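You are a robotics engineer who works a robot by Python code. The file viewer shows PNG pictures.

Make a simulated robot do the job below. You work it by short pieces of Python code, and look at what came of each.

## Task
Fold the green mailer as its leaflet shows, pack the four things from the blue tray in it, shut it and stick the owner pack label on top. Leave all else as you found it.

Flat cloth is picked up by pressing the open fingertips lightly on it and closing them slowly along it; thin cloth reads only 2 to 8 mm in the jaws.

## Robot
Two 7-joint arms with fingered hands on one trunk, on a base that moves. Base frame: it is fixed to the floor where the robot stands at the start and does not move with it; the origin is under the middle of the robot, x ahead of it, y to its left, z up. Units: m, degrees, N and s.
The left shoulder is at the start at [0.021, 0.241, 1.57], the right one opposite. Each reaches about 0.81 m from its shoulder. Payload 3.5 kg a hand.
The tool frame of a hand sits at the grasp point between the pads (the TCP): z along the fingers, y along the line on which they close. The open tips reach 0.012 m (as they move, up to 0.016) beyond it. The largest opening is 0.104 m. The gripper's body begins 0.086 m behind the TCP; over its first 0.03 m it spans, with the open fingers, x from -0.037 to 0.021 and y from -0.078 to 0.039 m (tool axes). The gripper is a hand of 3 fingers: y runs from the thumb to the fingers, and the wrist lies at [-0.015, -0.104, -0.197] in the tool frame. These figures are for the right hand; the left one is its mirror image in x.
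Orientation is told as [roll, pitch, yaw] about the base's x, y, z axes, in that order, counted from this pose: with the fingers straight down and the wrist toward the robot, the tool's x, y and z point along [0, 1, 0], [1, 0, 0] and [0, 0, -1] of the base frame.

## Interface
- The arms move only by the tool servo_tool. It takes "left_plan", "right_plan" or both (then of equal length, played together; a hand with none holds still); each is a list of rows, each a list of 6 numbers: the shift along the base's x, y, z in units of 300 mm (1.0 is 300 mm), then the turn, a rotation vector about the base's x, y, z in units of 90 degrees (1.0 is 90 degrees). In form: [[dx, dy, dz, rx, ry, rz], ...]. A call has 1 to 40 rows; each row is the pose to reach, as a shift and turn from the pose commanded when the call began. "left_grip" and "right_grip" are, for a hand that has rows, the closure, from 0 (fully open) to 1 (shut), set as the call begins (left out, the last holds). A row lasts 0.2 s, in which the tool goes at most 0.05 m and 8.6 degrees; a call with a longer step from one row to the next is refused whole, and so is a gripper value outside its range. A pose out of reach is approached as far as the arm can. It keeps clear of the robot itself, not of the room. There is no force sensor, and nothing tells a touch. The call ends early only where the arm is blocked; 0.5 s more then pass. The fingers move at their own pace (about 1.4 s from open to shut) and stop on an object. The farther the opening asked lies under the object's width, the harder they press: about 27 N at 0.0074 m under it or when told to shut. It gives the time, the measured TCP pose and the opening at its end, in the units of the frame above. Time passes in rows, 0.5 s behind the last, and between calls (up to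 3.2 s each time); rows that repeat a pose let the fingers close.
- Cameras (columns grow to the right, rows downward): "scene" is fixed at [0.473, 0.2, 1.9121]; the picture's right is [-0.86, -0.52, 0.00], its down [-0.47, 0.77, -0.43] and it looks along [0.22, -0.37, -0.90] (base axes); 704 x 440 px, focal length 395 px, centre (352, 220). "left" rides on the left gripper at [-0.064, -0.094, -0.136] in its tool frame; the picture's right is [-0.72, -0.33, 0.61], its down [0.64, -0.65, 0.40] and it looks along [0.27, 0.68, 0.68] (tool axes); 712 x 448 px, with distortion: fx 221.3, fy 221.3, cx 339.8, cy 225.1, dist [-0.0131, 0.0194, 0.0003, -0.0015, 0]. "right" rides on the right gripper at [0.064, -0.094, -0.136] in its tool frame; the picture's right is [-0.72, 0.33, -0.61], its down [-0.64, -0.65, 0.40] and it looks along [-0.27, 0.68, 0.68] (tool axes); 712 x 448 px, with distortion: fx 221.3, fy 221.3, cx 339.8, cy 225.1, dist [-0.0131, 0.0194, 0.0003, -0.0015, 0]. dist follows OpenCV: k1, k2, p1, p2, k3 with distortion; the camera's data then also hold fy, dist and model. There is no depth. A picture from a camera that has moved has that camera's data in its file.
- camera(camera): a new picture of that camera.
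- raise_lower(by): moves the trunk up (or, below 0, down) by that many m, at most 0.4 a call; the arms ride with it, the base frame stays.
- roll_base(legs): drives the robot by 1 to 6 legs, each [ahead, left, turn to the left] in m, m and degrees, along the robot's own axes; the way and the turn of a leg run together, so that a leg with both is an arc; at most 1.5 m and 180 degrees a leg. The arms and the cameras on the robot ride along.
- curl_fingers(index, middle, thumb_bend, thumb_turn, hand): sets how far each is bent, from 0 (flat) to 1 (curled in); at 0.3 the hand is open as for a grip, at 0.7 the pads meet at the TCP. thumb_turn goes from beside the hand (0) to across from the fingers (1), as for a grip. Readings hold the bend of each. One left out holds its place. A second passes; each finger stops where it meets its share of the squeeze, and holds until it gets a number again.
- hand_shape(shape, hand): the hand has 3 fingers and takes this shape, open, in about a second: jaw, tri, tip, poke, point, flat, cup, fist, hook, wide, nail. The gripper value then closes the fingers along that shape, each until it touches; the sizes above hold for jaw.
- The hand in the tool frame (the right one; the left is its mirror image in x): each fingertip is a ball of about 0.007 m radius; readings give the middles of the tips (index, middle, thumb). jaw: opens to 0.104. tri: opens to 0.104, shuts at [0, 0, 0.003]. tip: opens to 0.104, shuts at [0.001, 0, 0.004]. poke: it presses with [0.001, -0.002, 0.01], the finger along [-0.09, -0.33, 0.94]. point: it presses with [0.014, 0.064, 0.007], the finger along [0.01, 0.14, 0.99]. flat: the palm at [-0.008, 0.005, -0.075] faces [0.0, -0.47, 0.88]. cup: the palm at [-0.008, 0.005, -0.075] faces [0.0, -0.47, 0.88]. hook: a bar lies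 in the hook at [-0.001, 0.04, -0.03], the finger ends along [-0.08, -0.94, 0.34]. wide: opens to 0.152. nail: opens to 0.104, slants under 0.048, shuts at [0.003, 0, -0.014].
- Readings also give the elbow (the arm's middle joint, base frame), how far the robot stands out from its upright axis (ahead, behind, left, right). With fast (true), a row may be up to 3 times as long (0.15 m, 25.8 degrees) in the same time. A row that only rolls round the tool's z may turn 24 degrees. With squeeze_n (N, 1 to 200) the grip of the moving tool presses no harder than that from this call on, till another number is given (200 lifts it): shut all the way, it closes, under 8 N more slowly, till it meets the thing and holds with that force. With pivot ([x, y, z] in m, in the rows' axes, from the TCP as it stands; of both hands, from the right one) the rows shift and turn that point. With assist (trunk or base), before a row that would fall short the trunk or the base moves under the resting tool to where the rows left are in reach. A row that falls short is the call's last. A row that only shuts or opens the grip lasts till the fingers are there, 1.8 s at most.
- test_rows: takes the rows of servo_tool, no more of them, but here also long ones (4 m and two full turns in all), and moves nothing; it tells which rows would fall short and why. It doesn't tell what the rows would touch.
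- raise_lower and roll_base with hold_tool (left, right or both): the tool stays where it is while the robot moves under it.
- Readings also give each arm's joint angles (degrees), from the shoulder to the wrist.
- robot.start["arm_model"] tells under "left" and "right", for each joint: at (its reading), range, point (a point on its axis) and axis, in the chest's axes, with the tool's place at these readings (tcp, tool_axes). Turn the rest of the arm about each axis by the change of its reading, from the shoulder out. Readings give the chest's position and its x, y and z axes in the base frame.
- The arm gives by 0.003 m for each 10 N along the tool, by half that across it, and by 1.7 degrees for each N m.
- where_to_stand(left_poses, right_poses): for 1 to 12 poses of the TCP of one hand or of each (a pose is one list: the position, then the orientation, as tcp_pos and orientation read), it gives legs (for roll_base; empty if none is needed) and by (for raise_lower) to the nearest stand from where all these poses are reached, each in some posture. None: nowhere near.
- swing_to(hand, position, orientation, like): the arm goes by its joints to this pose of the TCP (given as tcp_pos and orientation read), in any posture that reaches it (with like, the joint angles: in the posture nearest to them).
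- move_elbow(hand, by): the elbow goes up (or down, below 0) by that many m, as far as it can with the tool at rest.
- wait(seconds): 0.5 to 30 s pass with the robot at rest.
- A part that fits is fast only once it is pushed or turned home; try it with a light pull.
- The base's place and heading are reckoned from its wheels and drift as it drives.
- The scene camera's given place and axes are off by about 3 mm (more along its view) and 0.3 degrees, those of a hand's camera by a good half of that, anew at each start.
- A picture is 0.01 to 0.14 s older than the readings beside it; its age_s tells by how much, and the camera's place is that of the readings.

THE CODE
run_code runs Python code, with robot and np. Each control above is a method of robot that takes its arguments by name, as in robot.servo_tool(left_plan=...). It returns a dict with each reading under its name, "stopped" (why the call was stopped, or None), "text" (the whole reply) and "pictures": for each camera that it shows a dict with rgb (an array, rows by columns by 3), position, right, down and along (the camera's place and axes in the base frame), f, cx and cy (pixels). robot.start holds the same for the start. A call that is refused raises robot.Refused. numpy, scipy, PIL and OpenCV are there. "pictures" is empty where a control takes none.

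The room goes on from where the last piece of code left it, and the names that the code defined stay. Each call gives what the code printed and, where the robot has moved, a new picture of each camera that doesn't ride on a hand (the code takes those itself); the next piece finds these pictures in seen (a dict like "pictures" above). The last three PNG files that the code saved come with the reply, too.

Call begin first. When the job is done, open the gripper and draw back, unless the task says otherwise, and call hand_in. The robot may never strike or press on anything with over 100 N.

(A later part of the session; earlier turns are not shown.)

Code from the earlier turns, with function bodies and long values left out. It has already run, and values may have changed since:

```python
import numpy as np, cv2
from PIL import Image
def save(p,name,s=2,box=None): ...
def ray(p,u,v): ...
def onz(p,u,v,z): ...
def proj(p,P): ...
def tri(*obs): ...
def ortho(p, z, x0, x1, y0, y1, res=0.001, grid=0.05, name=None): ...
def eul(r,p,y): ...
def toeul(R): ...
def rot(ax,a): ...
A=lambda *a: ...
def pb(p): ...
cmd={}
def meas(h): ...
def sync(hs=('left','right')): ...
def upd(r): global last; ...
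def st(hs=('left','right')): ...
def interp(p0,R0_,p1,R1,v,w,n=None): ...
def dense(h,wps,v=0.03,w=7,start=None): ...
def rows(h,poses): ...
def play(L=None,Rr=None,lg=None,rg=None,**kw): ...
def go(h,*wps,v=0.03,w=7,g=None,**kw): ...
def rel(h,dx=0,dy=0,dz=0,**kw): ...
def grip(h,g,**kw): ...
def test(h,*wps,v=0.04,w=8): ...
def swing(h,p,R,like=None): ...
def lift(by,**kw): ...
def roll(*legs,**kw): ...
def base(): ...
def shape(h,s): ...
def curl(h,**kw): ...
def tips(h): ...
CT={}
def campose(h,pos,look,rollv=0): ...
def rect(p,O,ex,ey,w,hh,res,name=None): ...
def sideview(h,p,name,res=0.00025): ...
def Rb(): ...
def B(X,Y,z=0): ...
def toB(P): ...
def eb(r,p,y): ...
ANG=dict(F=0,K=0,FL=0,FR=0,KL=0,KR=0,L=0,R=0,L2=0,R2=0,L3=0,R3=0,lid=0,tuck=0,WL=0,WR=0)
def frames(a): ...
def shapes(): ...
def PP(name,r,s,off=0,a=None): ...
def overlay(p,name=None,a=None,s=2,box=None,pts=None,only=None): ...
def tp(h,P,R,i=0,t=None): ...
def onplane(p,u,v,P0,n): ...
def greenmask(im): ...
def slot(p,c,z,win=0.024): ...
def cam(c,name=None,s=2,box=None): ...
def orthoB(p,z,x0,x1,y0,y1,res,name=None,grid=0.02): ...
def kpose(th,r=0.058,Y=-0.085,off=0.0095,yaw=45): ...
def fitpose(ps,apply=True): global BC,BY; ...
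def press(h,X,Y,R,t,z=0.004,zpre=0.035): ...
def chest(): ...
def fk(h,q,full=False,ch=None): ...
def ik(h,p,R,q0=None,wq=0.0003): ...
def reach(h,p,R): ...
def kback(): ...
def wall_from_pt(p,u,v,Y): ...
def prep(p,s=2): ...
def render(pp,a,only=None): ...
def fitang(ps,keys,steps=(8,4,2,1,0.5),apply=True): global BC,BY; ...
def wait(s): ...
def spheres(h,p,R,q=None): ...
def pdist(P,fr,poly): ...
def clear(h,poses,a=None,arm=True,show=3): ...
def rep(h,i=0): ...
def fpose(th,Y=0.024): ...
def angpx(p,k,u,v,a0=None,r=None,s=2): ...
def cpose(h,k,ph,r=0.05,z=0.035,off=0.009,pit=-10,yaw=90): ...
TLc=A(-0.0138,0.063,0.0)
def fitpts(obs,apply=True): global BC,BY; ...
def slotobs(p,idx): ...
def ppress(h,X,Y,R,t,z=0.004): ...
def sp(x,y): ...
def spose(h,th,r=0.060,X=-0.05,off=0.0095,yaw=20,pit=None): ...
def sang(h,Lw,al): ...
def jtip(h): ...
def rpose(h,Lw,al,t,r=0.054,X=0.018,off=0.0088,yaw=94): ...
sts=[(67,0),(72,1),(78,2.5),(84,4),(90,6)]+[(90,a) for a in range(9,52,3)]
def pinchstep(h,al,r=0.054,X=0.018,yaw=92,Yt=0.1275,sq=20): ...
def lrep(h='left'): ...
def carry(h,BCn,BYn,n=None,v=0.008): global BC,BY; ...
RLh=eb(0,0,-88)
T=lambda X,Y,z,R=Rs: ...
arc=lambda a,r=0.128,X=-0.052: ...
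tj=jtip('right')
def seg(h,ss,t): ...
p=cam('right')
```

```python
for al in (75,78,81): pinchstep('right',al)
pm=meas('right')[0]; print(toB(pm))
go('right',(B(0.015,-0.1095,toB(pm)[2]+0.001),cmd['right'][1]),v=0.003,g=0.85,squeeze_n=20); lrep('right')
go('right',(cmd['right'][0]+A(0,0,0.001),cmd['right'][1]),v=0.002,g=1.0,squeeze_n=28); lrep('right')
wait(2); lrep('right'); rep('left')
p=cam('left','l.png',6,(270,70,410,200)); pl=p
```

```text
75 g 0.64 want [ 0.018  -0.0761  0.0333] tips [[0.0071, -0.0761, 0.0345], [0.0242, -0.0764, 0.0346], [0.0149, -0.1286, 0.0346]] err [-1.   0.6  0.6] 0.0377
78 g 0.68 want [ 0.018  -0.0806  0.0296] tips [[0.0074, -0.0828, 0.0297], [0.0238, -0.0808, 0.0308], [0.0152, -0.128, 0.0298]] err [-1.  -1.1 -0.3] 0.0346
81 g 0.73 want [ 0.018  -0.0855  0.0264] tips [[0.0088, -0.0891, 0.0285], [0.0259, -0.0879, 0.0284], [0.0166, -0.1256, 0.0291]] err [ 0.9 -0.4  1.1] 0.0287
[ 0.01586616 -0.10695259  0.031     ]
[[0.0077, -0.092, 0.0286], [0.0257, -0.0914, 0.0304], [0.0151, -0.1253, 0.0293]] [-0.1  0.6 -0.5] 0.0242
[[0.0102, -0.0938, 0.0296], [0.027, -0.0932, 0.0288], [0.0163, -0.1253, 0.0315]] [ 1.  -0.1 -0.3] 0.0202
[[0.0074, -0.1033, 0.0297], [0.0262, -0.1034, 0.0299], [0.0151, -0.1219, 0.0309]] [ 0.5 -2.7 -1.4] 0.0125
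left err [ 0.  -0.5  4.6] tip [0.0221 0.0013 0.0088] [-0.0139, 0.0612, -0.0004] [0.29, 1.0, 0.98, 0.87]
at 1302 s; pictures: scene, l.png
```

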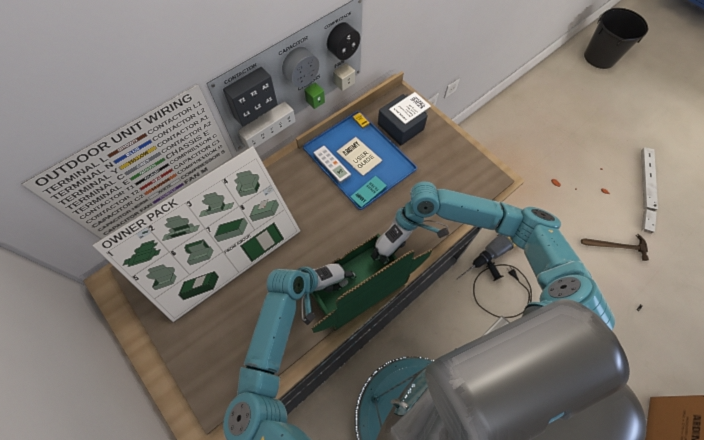

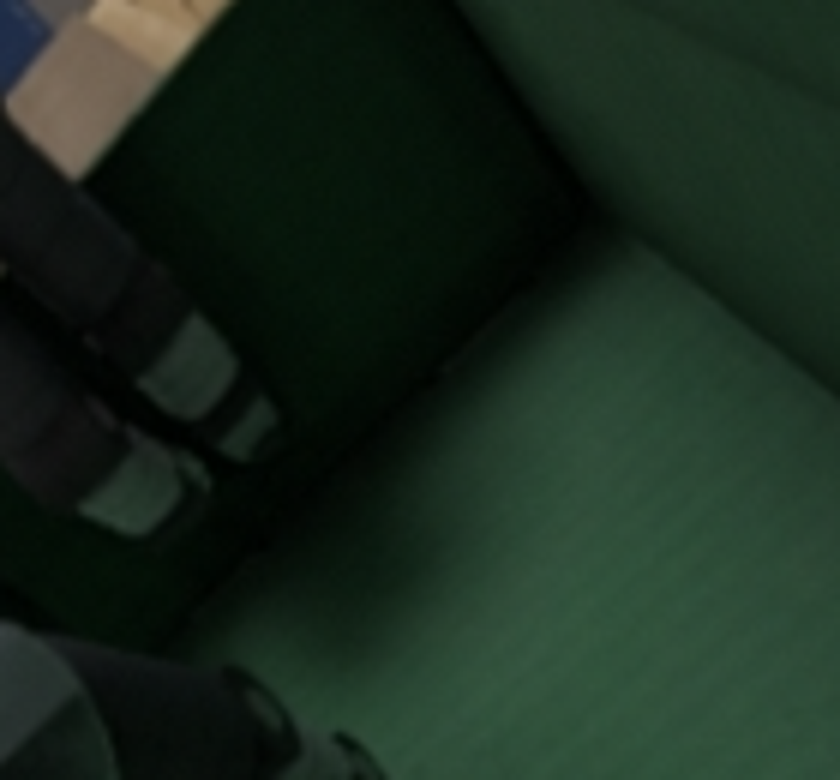

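```python
def bright(p,name,s,box,g=0.55):
    im=p['rgb'][box[1]:box[3],box[0]:box[2]].astype(float)/255
    im=(np.clip(im,0,1)**g*255).astype(np.uint8); Image.fromarray(cv2.resize(im,None,fx=s,fy=s,interpolation=cv2.INTER_CUBIC)).save(name)
pm=meas('right')[0]
go('right',(pm+A(0,0,-0.003),cmd['right'][1]),v=0.002,g=1.0,squeeze_n=28); lrep('right'); rep('left')
wait(30); wait(30); lrep('right')
bright(cam('left'),'l0.png',6,(270,70,410,200))
go('right',(cmd['right'][0]+A(0,0,0.002),cmd['right'][1]),v=0.002,g=0.6); wait(2); lrep('right'); rep('left')
pl=cam('left'); bright(pl,'l.png',6,(270,70,410,200))
pr=cam('right'); overlay(pr,'r.png',dict(R2=90,R3=90),2)
```

```text
[[0.0083, -0.1035, 0.0295], [0.0267, -0.1031, 0.0303], [0.0168, -0.1218, 0.0305]] [1.7 0.1 2.7] 0.0131
left err [ 0.  -0.3  5. ] tip [ 0.0222 -0.0004  0.0071] [-0.0139, 0.0631, 0.0017] [0.28, 1.0, 0.98, 0.87]
[[0.0101, -0.1023, 0.0299], [0.0279, -0.1028, 0.0308], [0.017, -0.122, 0.0298]] [1.7 0.4 2.9] 0.0115
[[0.0088, -0.0856, 0.0239], [0.0253, -0.0835, 0.0243], [0.0168, -0.1415, 0.0253]] [ 0.1 -0.2 -2.2] 0.0409
left err [ 1.4 -1.2  5.7] tip [ 0.0241 -0.0005  0.01  ] [-0.0133, 0.0624, -0.0004] [0.29, 1.0, 0.98, 0.87]
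at 1366 s; pictures: scene, l0.png, l.png, r.png
```

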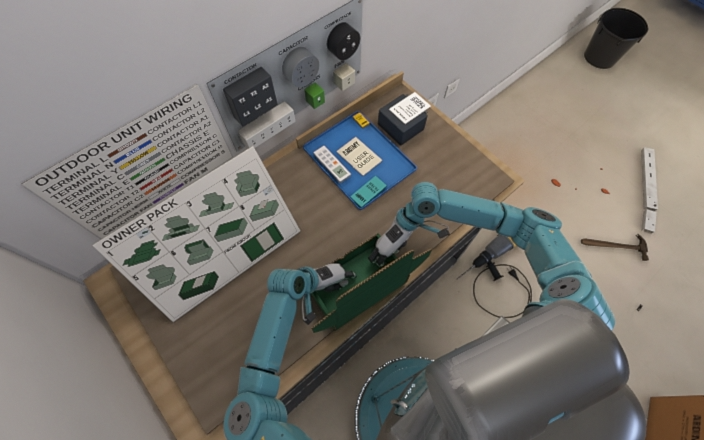

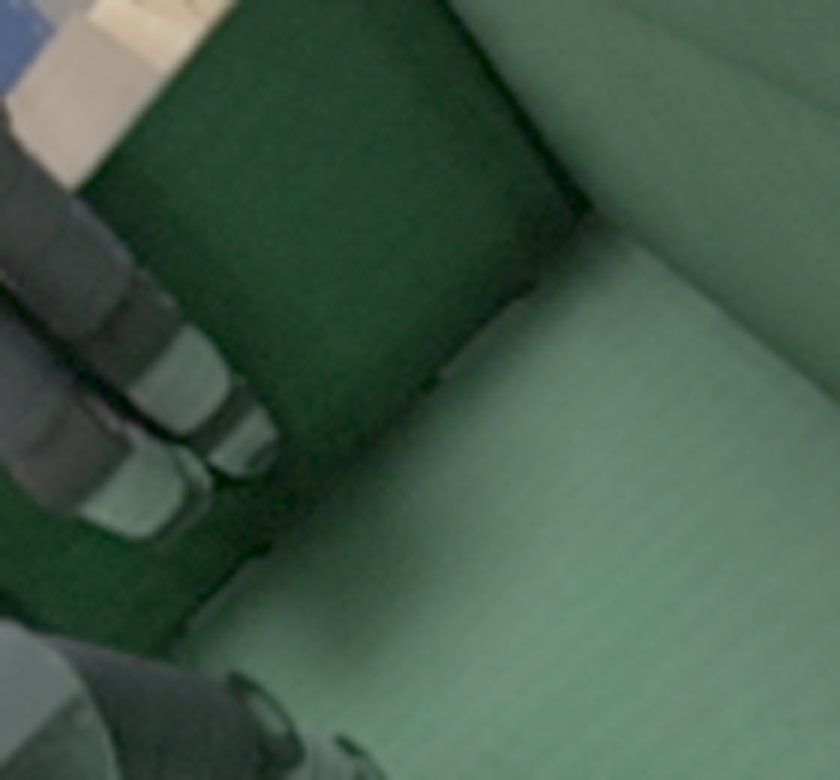

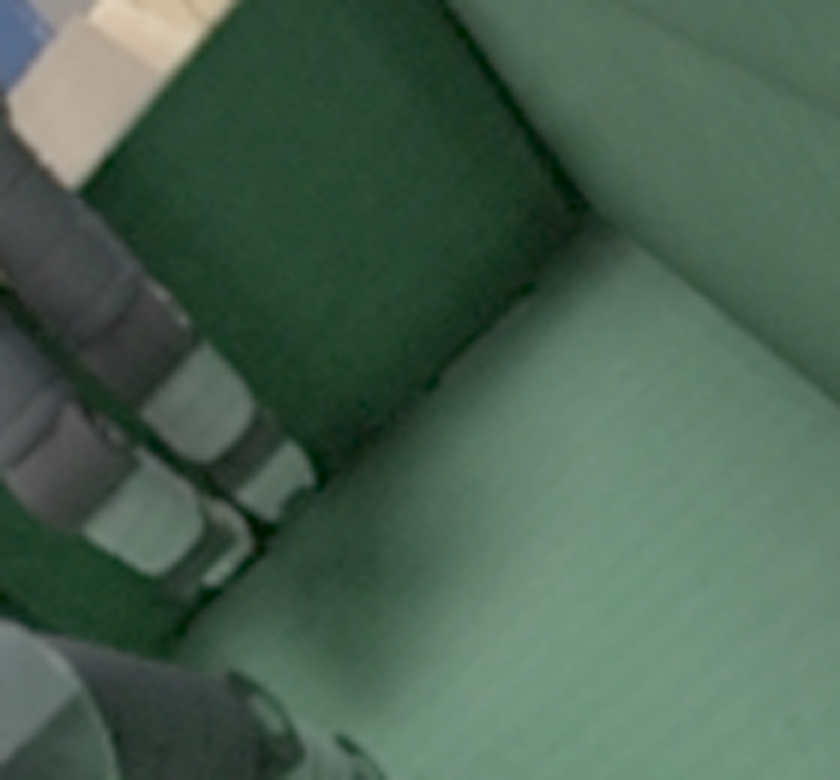

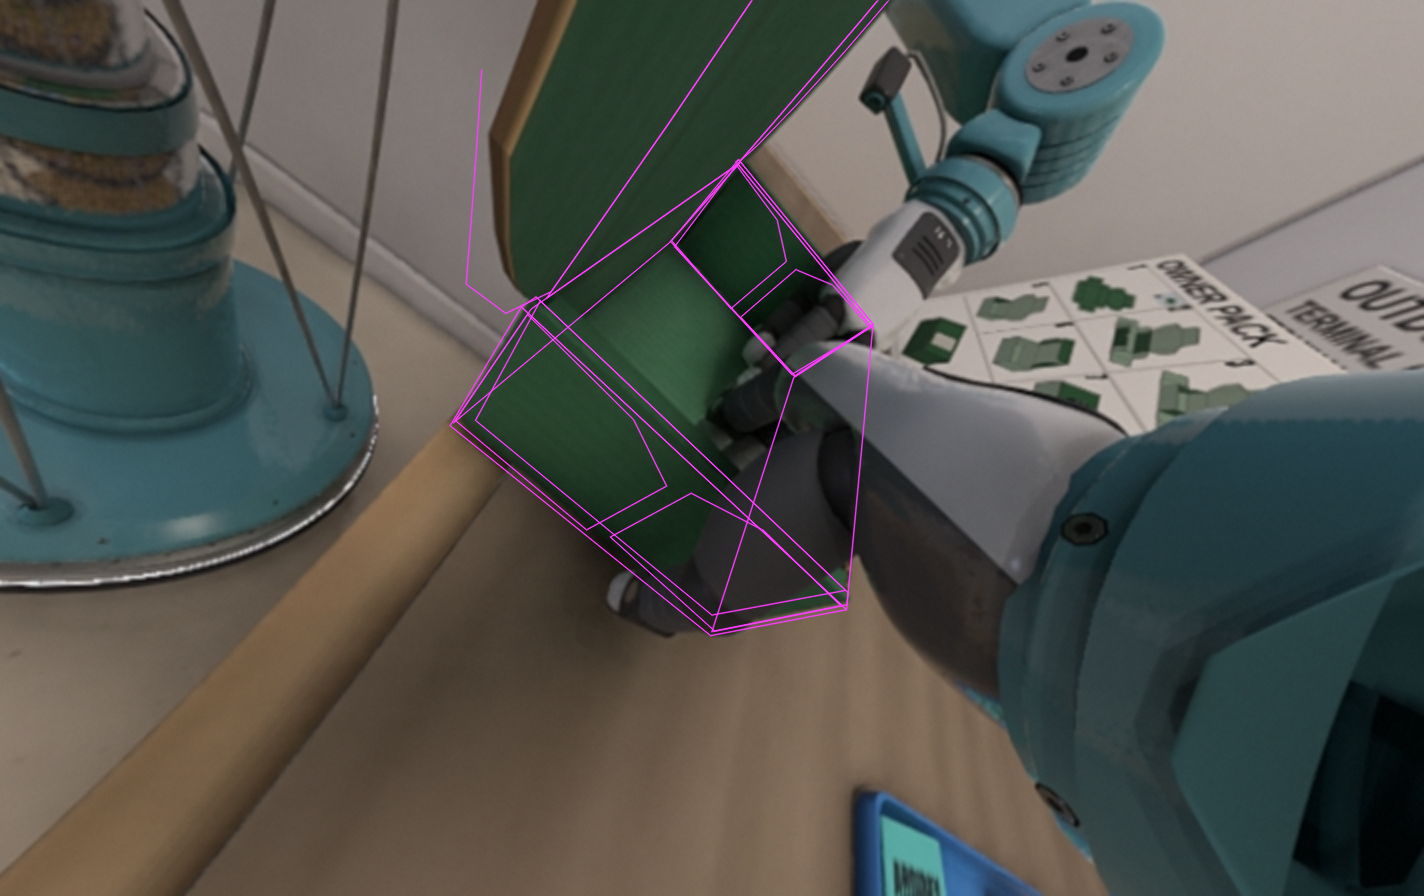

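```python
ANG.update(R=90,R2=90,R3=90)
w1=tp('left',B(0.022,0.0,0.11),RLh,t=TLc); w2=tp('left',B(0.07,0.22,0.14),RLh,t=TLc)
clear('left',dense('left',[w1,w2],0.03,7))
go('left',w1,v=0.02); go('left',w2); st('left')
go('right',(B(0.012,-0.114,0.042),eb(0,0,92)),v=0.01,g=0.6)
grip('right',1.0,squeeze_n=15); wait(1.5); lrep('right')
ps=carry('right',(0.675,0.12),1.5); print(len(ps),reach('right',*ps[-1]))
play(Rr=ps); BC=A(0.675,0.12,0); BY=0; lrep('right')
pl=cam('left'); overlay(pl,'l.png',ANG,2)
p=cam('scene'); overlay(p,'s.png',ANG,4,(230,190,480,430))
```

```text
left reach 0.511 [(('cam', 'WL'), 0.011, 1), (('knuck', 'F'), 0.035, 0), (('fore', 'WL'), 0.039, 0)] [ 74.  38. -57.  69. 101. -87. -69.]
left pos [0.7252 0.382  0.9716] rpy [  0.1  -0.1 -95.3] err mm [-0.1 -1.2  0.6] deg 0.1 w 0.0001 J [74.1, 38.2, -57.4, 69.6, 101.6, -86.5, -68.6] elb [0.49 0.58 1.13]
[[0.0071, -0.1037, 0.0384], [0.025, -0.1046, 0.0395], [0.0137, -0.124, 0.0404]] [1.9 0.3 0.4] 0.0065
9 0.49
[[0.006, -0.1046, 0.0403], [0.0234, -0.1033, 0.0391], [0.0135, -0.1236, 0.042]] [-2.2  0.2  1.4] 0.0069
at 1377 s; pictures: scene, l.png, s.png
```

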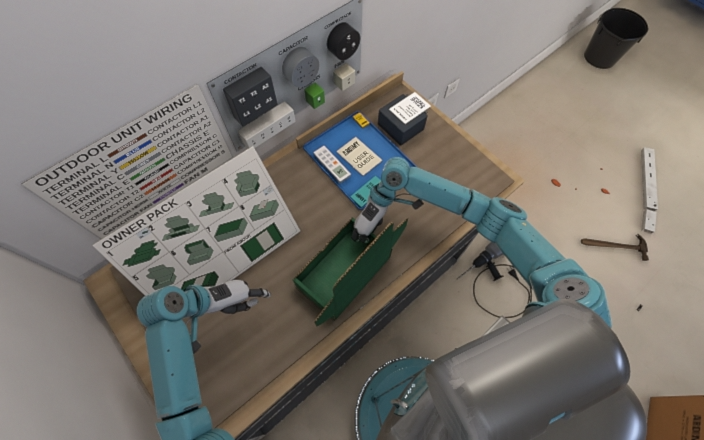

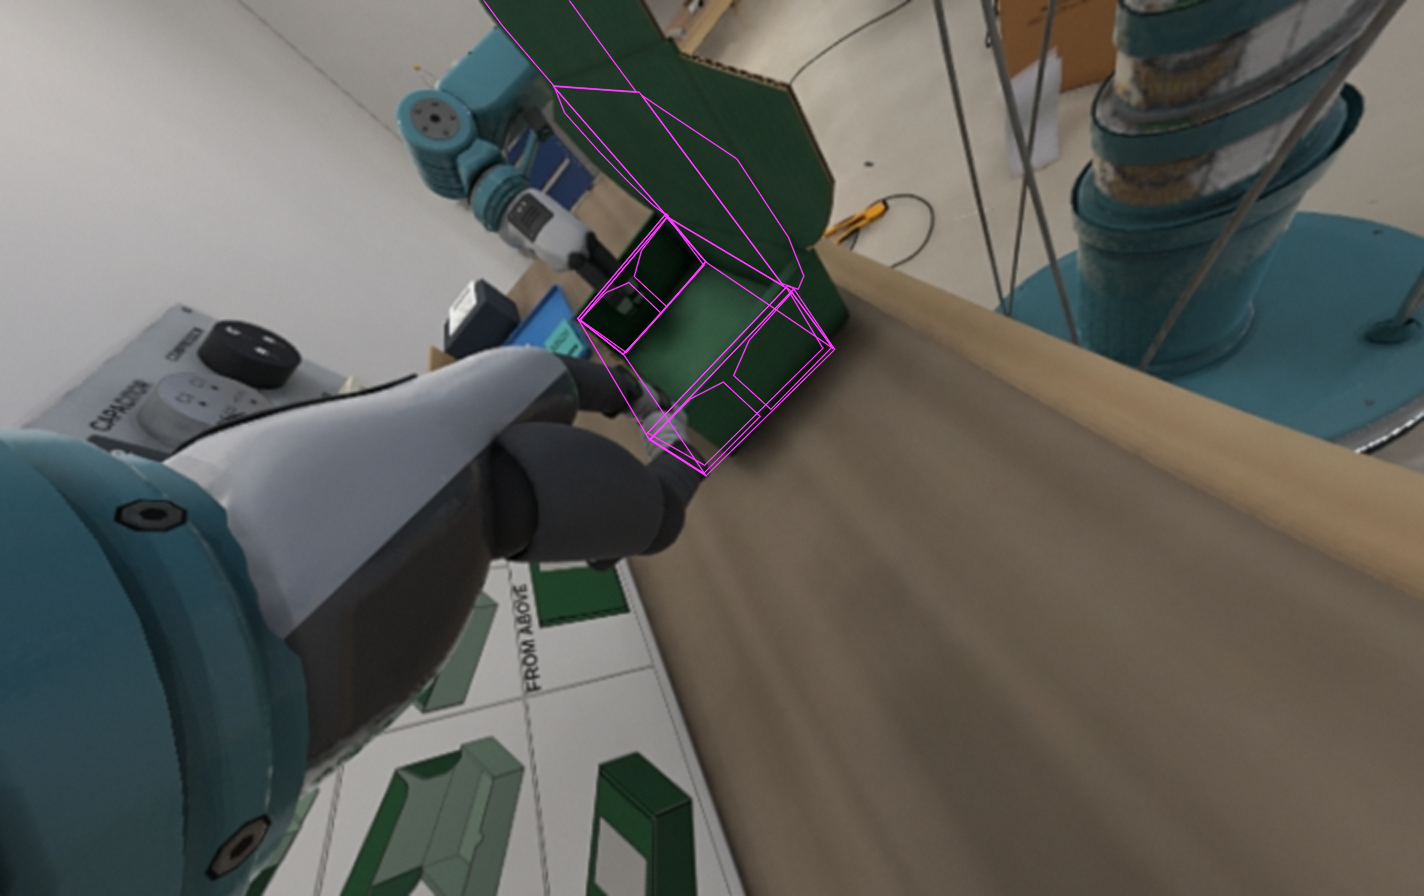

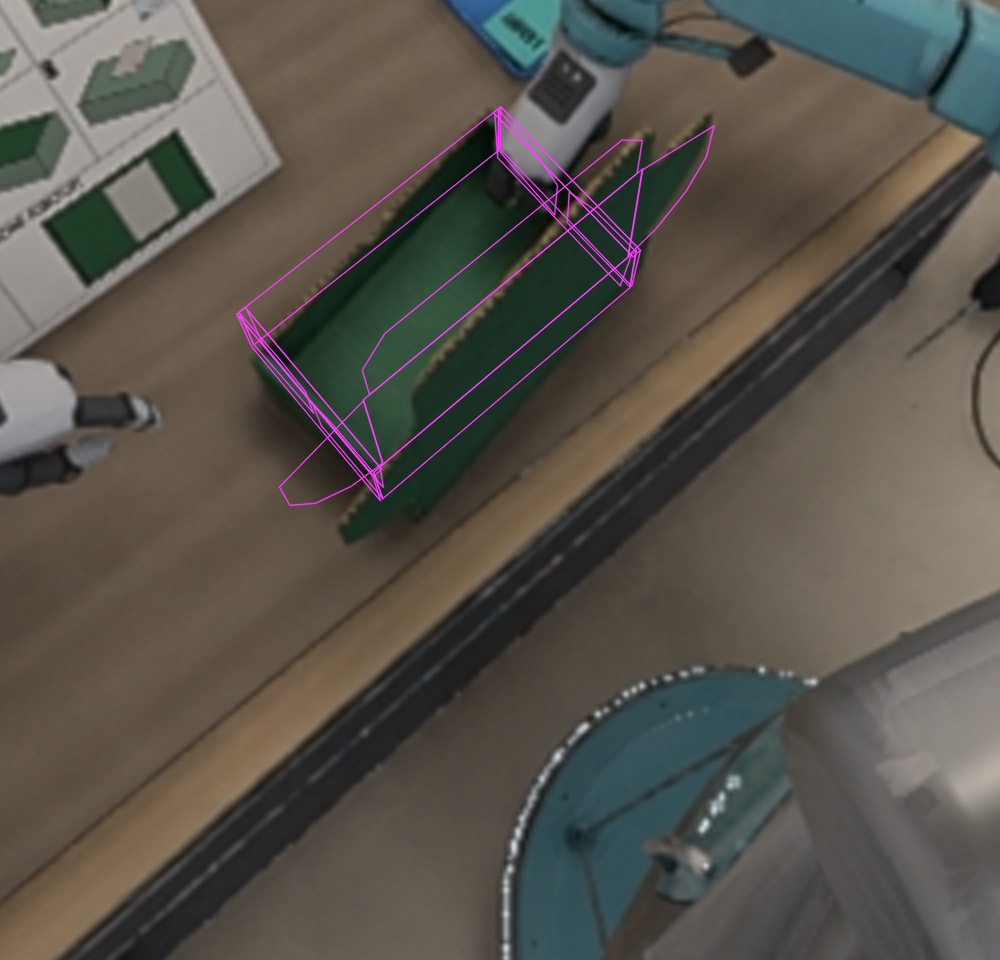

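```python
p0,R0=cmd['right']
go('right',(p0+A(0,0,0),rot('z',-16)@R0),v=0.004,w=2); lrep('right')
go('right',(p0,rot('z',-9)@R0),v=0.004,w=2)
grip('right',0.55); wait(1)
go('right',(cmd['right'][0]+A(0,0,0.08),cmd['right'][1]),v=0.015); st('right')
pl=cam('left'); overlay(pl,'l.png',ANG,2)
pr=cam('right'); overlay(pr,'r.png',ANG,2)
p=cam('scene'); overlay(p,'s.png',ANG,4,(230,190,480,430))
```

```text
[[0.0117, -0.1035, 0.0399], [0.0283, -0.106, 0.0389], [0.0137, -0.1232, 0.0396]] [0.3 0.8 1.2] 0.0066
right pos [0.6909 0.0062 0.9545] rpy [ 0.  -0.4 84.3] err mm [ 0.9 -0.2  1.5] deg 0.4 w 0.0455 J [57.5, 34.2, -40.0, 88.4, 83.6, -85.5, -47.1] elb [ 0.46 -0.23  1.07]
at 1384 s; pictures: scene, l.png, r.png, s.png
```

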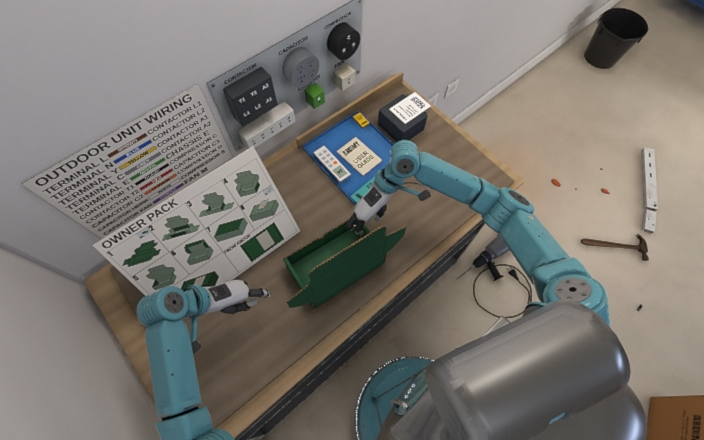

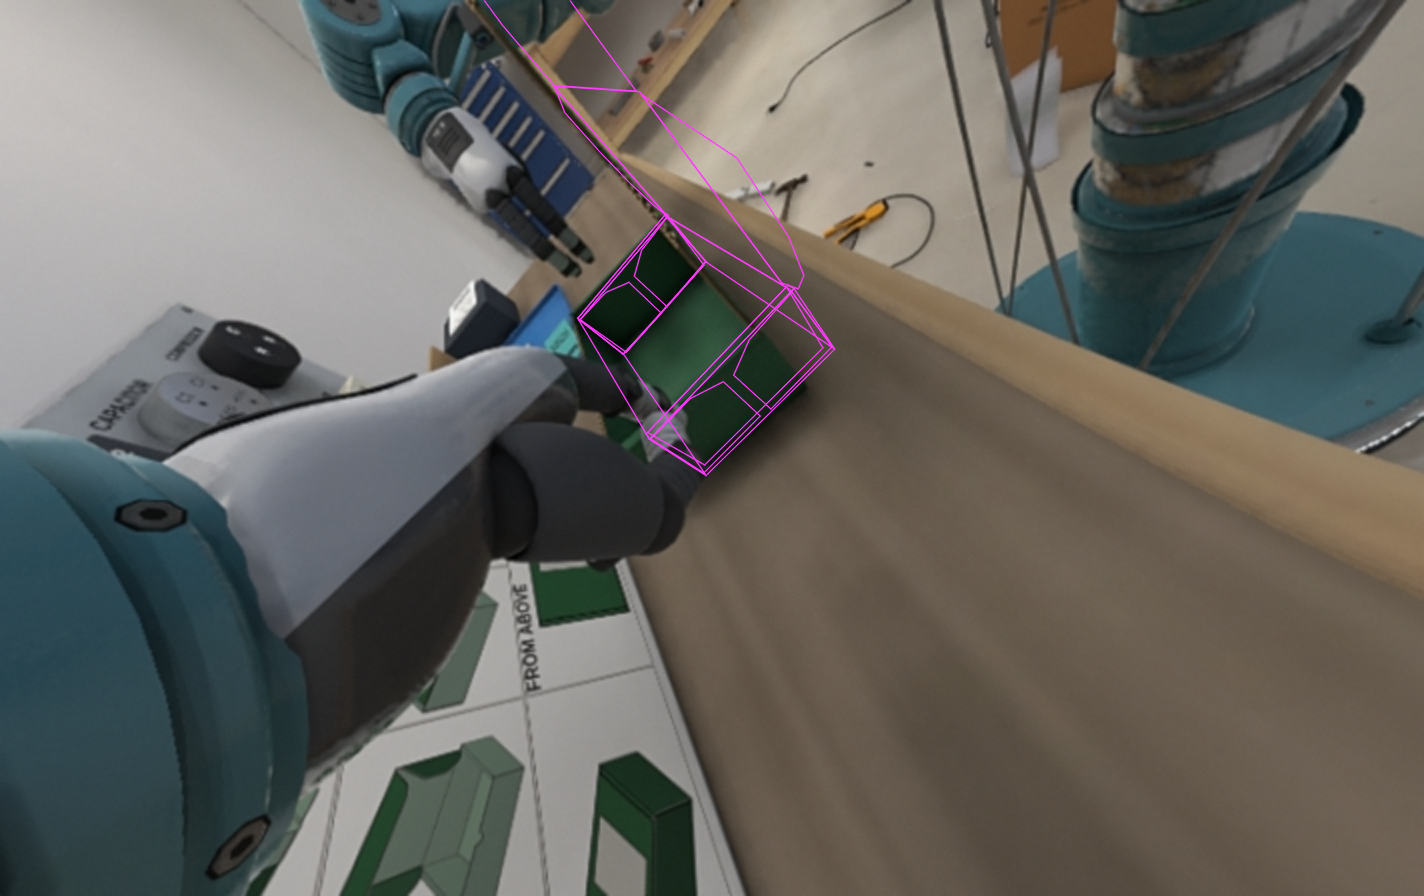

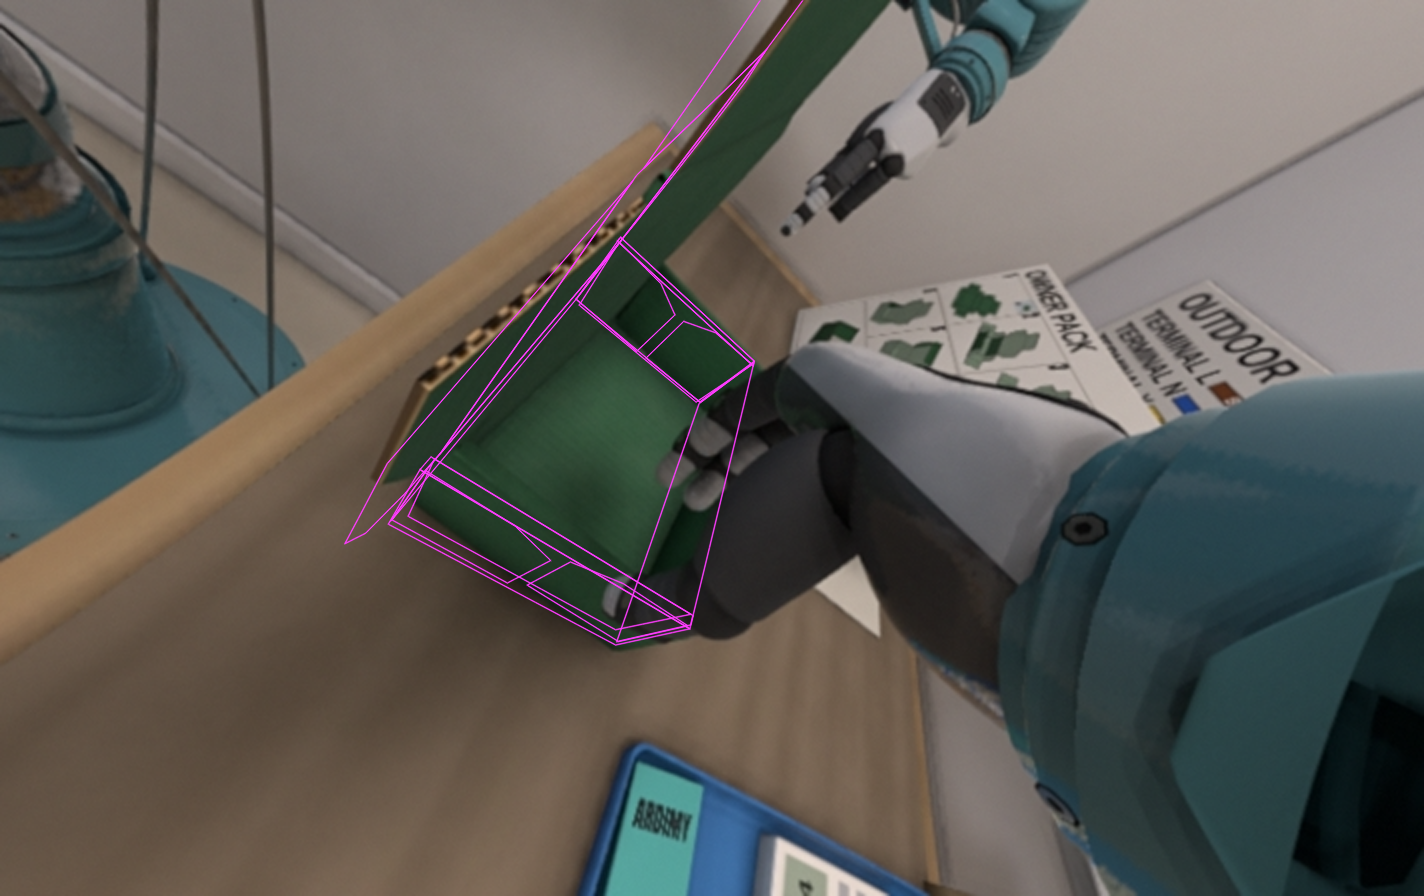

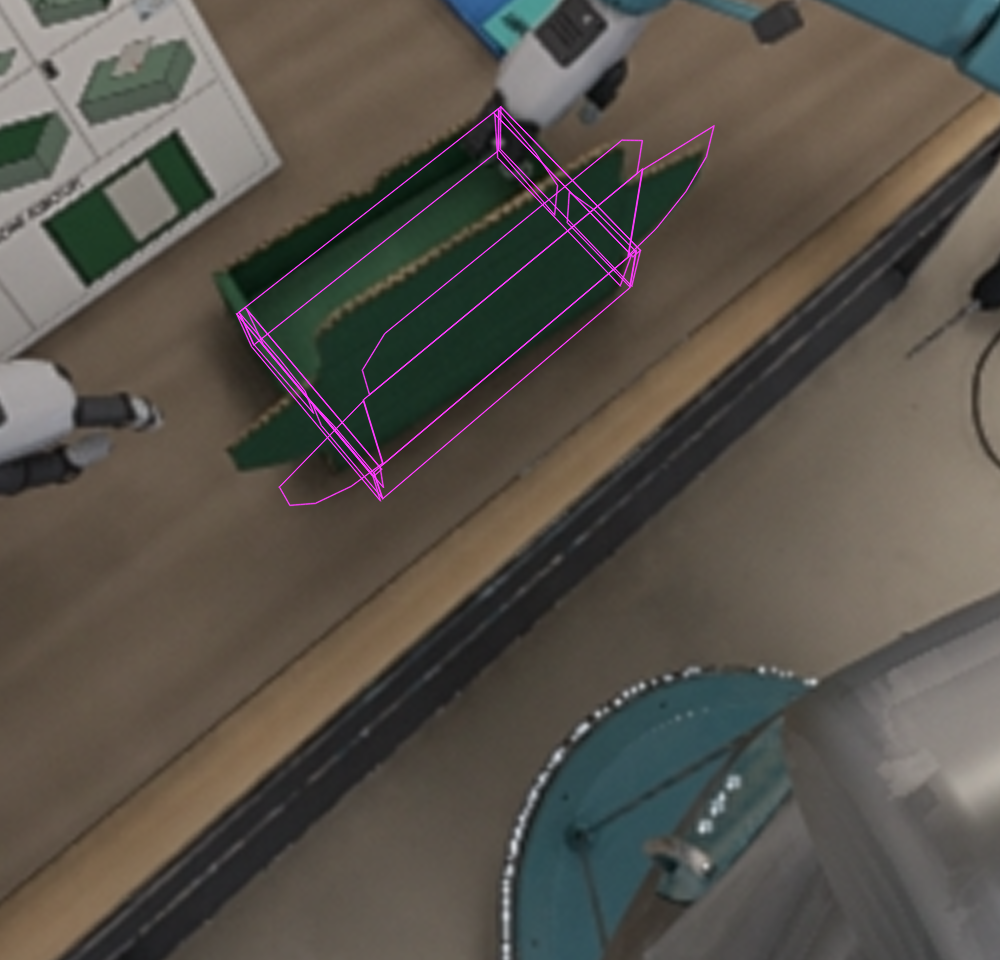

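```python
fitpts([(p,*sp(215,273),(0.073,0.1185,0.075)),(p,*sp(333,467),(-0.073,0.1185,0.001)),(pl,806,390,(-0.073,0.1185,0.001)),(pr,618,650,(0.073,-0.1185,0.001)),(pr,392,522,(-0.073,-0.1185,0.001))])
overlay(p,'s.png',ANG,4,(230,190,480,430))
print(CT)
def lookpose(h,target,dist,R,px=(270,215)):
    # hand orientation R given; place the hand so that target shows at pixel px from dist
    c,ri,do,al=[np.array(x,float) for x in ([0.064,-0.094,-0.136],[-0.72,0.33,-0.61],[-0.64,-0.65,0.40],[-0.27,0.68,0.68])]
    if h=='left': c,ri,do,al=[np.array(x,float) for x in ([-0.064,-0.094,-0.136],[-0.72,-0.33,0.61],[0.64,-0.65,0.40],[0.27,0.68,0.68])]
    d=al+ri*(px[0]-339.8)/221.3+do*(px[1]-225.1)/221.3; d/=np.linalg.norm(d)
    camp=np.array(target)-R@d*dist; print('cam',camp.round(3),'dir',(R@d).round(2))
    return (camp-R@c,R)
for y,pi in ((0,0),(20,0),(40,0),(0,-15)):
    P=lookpose('right',A(0.93,-0.2,0.84),0.34,eul(0,pi,y),px=(250,250)); print(y,pi,P[0].round(3),reach('right',*P))
```

```text
pose [0.6945 0.1207] -7.18 res [[-3.3, 1.7], [4.4, -0.4], [3.8, -0.6], [-1.7, 6.9], [-3.3, -7.6]]
{'left': (array([-0.06491903, -0.09438535, -0.13561351]), array([[-0.72053676,  0.63920039,  0.26878777],
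       [-0.32539864, -0.65405336,  0.68300235],
       [ 0.61234336,  0.40461623,  0.67917016]])), 'right': (array([ 0.06465026, -0.09477368, -0.13636562]), array([[-0.71872886, -0.64030603, -0.27066272],
       [ 0.32583078, -0.65414554,  0.68248407],
       [-0.61413225,  0.40245891,  0.67889219]]))}
cam [ 0.781 -0.184  1.145] dir [ 0.44 -0.05 -0.9 ]
0 0 [ 0.875 -0.248  1.009] 0.562
cam [ 0.785 -0.236  1.145] dir [ 0.43  0.11 -0.9 ]
20 0 [ 0.895 -0.264  1.009] 0.61
cam [ 0.806 -0.283  1.145] dir [ 0.36  0.25 -0.9 ]
40 0 [ 0.919 -0.272  1.009] 0.668
cam [ 0.707 -0.184  1.097] dir [ 0.65 -0.05 -0.75]
0 -15 [ 0.833 -0.248  0.99 ] 0.483
at 1384 s; pictures: s.png
```

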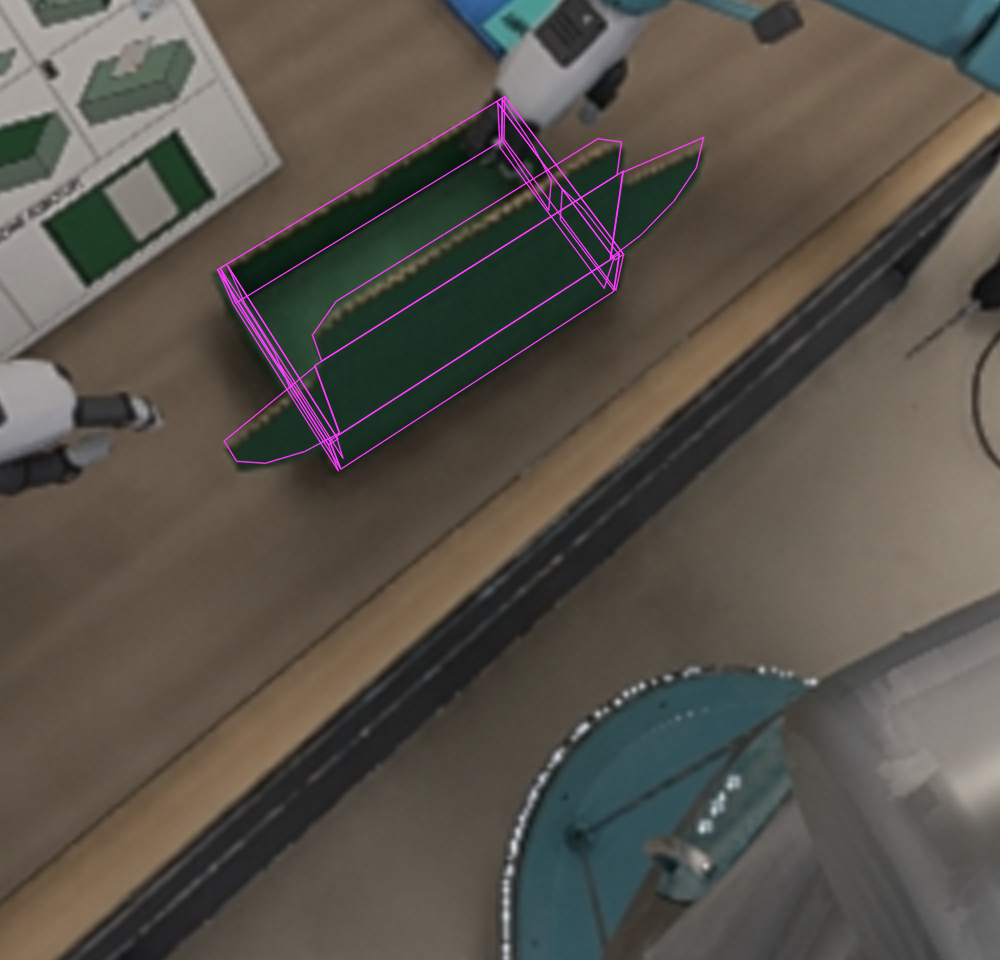

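```python
go('right',(A(0.72,-0.15,1.01),eul(0,-5,60)),g=0.3); 
P1=(A(0.82,-0.26,1.0),eul(0,-15,5)); go('right',P1); st('right'); t1=cam('right','t1.png',2)
P2=(A(0.82,-0.42,1.05),eul(0,-15,0)); print(reach('right',*P2)); go('right',P2); st('right'); t2=cam('right','t2.png',2)
P3=(A(0.80,-0.50,1.05),eul(0,-22,10)); print(reach('right',*P3)); go('right',P3); st('right'); t3=cam('right','t3.png',2)
```

```text
right pos [ 0.8198 -0.2606  0.999 ] rpy [  0.2 -15.2   4.8] err mm [-0.2 -0.6 -1. ] deg 0.3 w 0.072 J [50.4, 51.1, -24.5, 80.2, 55.0, -56.0, 2.6] elb [ 0.4  -0.3   1.09]
0.561
right pos [ 0.8172 -0.4195  1.0496] rpy [  0.1 -15.2   0.1] err mm [-2.8  0.5 -0.4] deg 0.3 w 0.072 J [69.6, 51.9, -21.1, 45.0, 66.3, -59.9, -28.1] elb [ 0.43 -0.3   1.15]
0.616
['right hand out of reach, approached as far as the arm can: row 2 (row 2: the arm is stretched; short by 0.012 m and 2.0 degrees)']
right pos [ 0.809  -0.4605  1.0503] rpy [  0.3 -19.1   5.1] err mm [0. 0. 0.] deg 0.0 w 0.072 J [86.7, 48.2, -18.4, 12.7, 72.0, -60.1, -59.6] elb [ 0.45 -0.29  1.2 ]
at 1390 s; pictures: scene, t1.png, t2.png, t3.png
```

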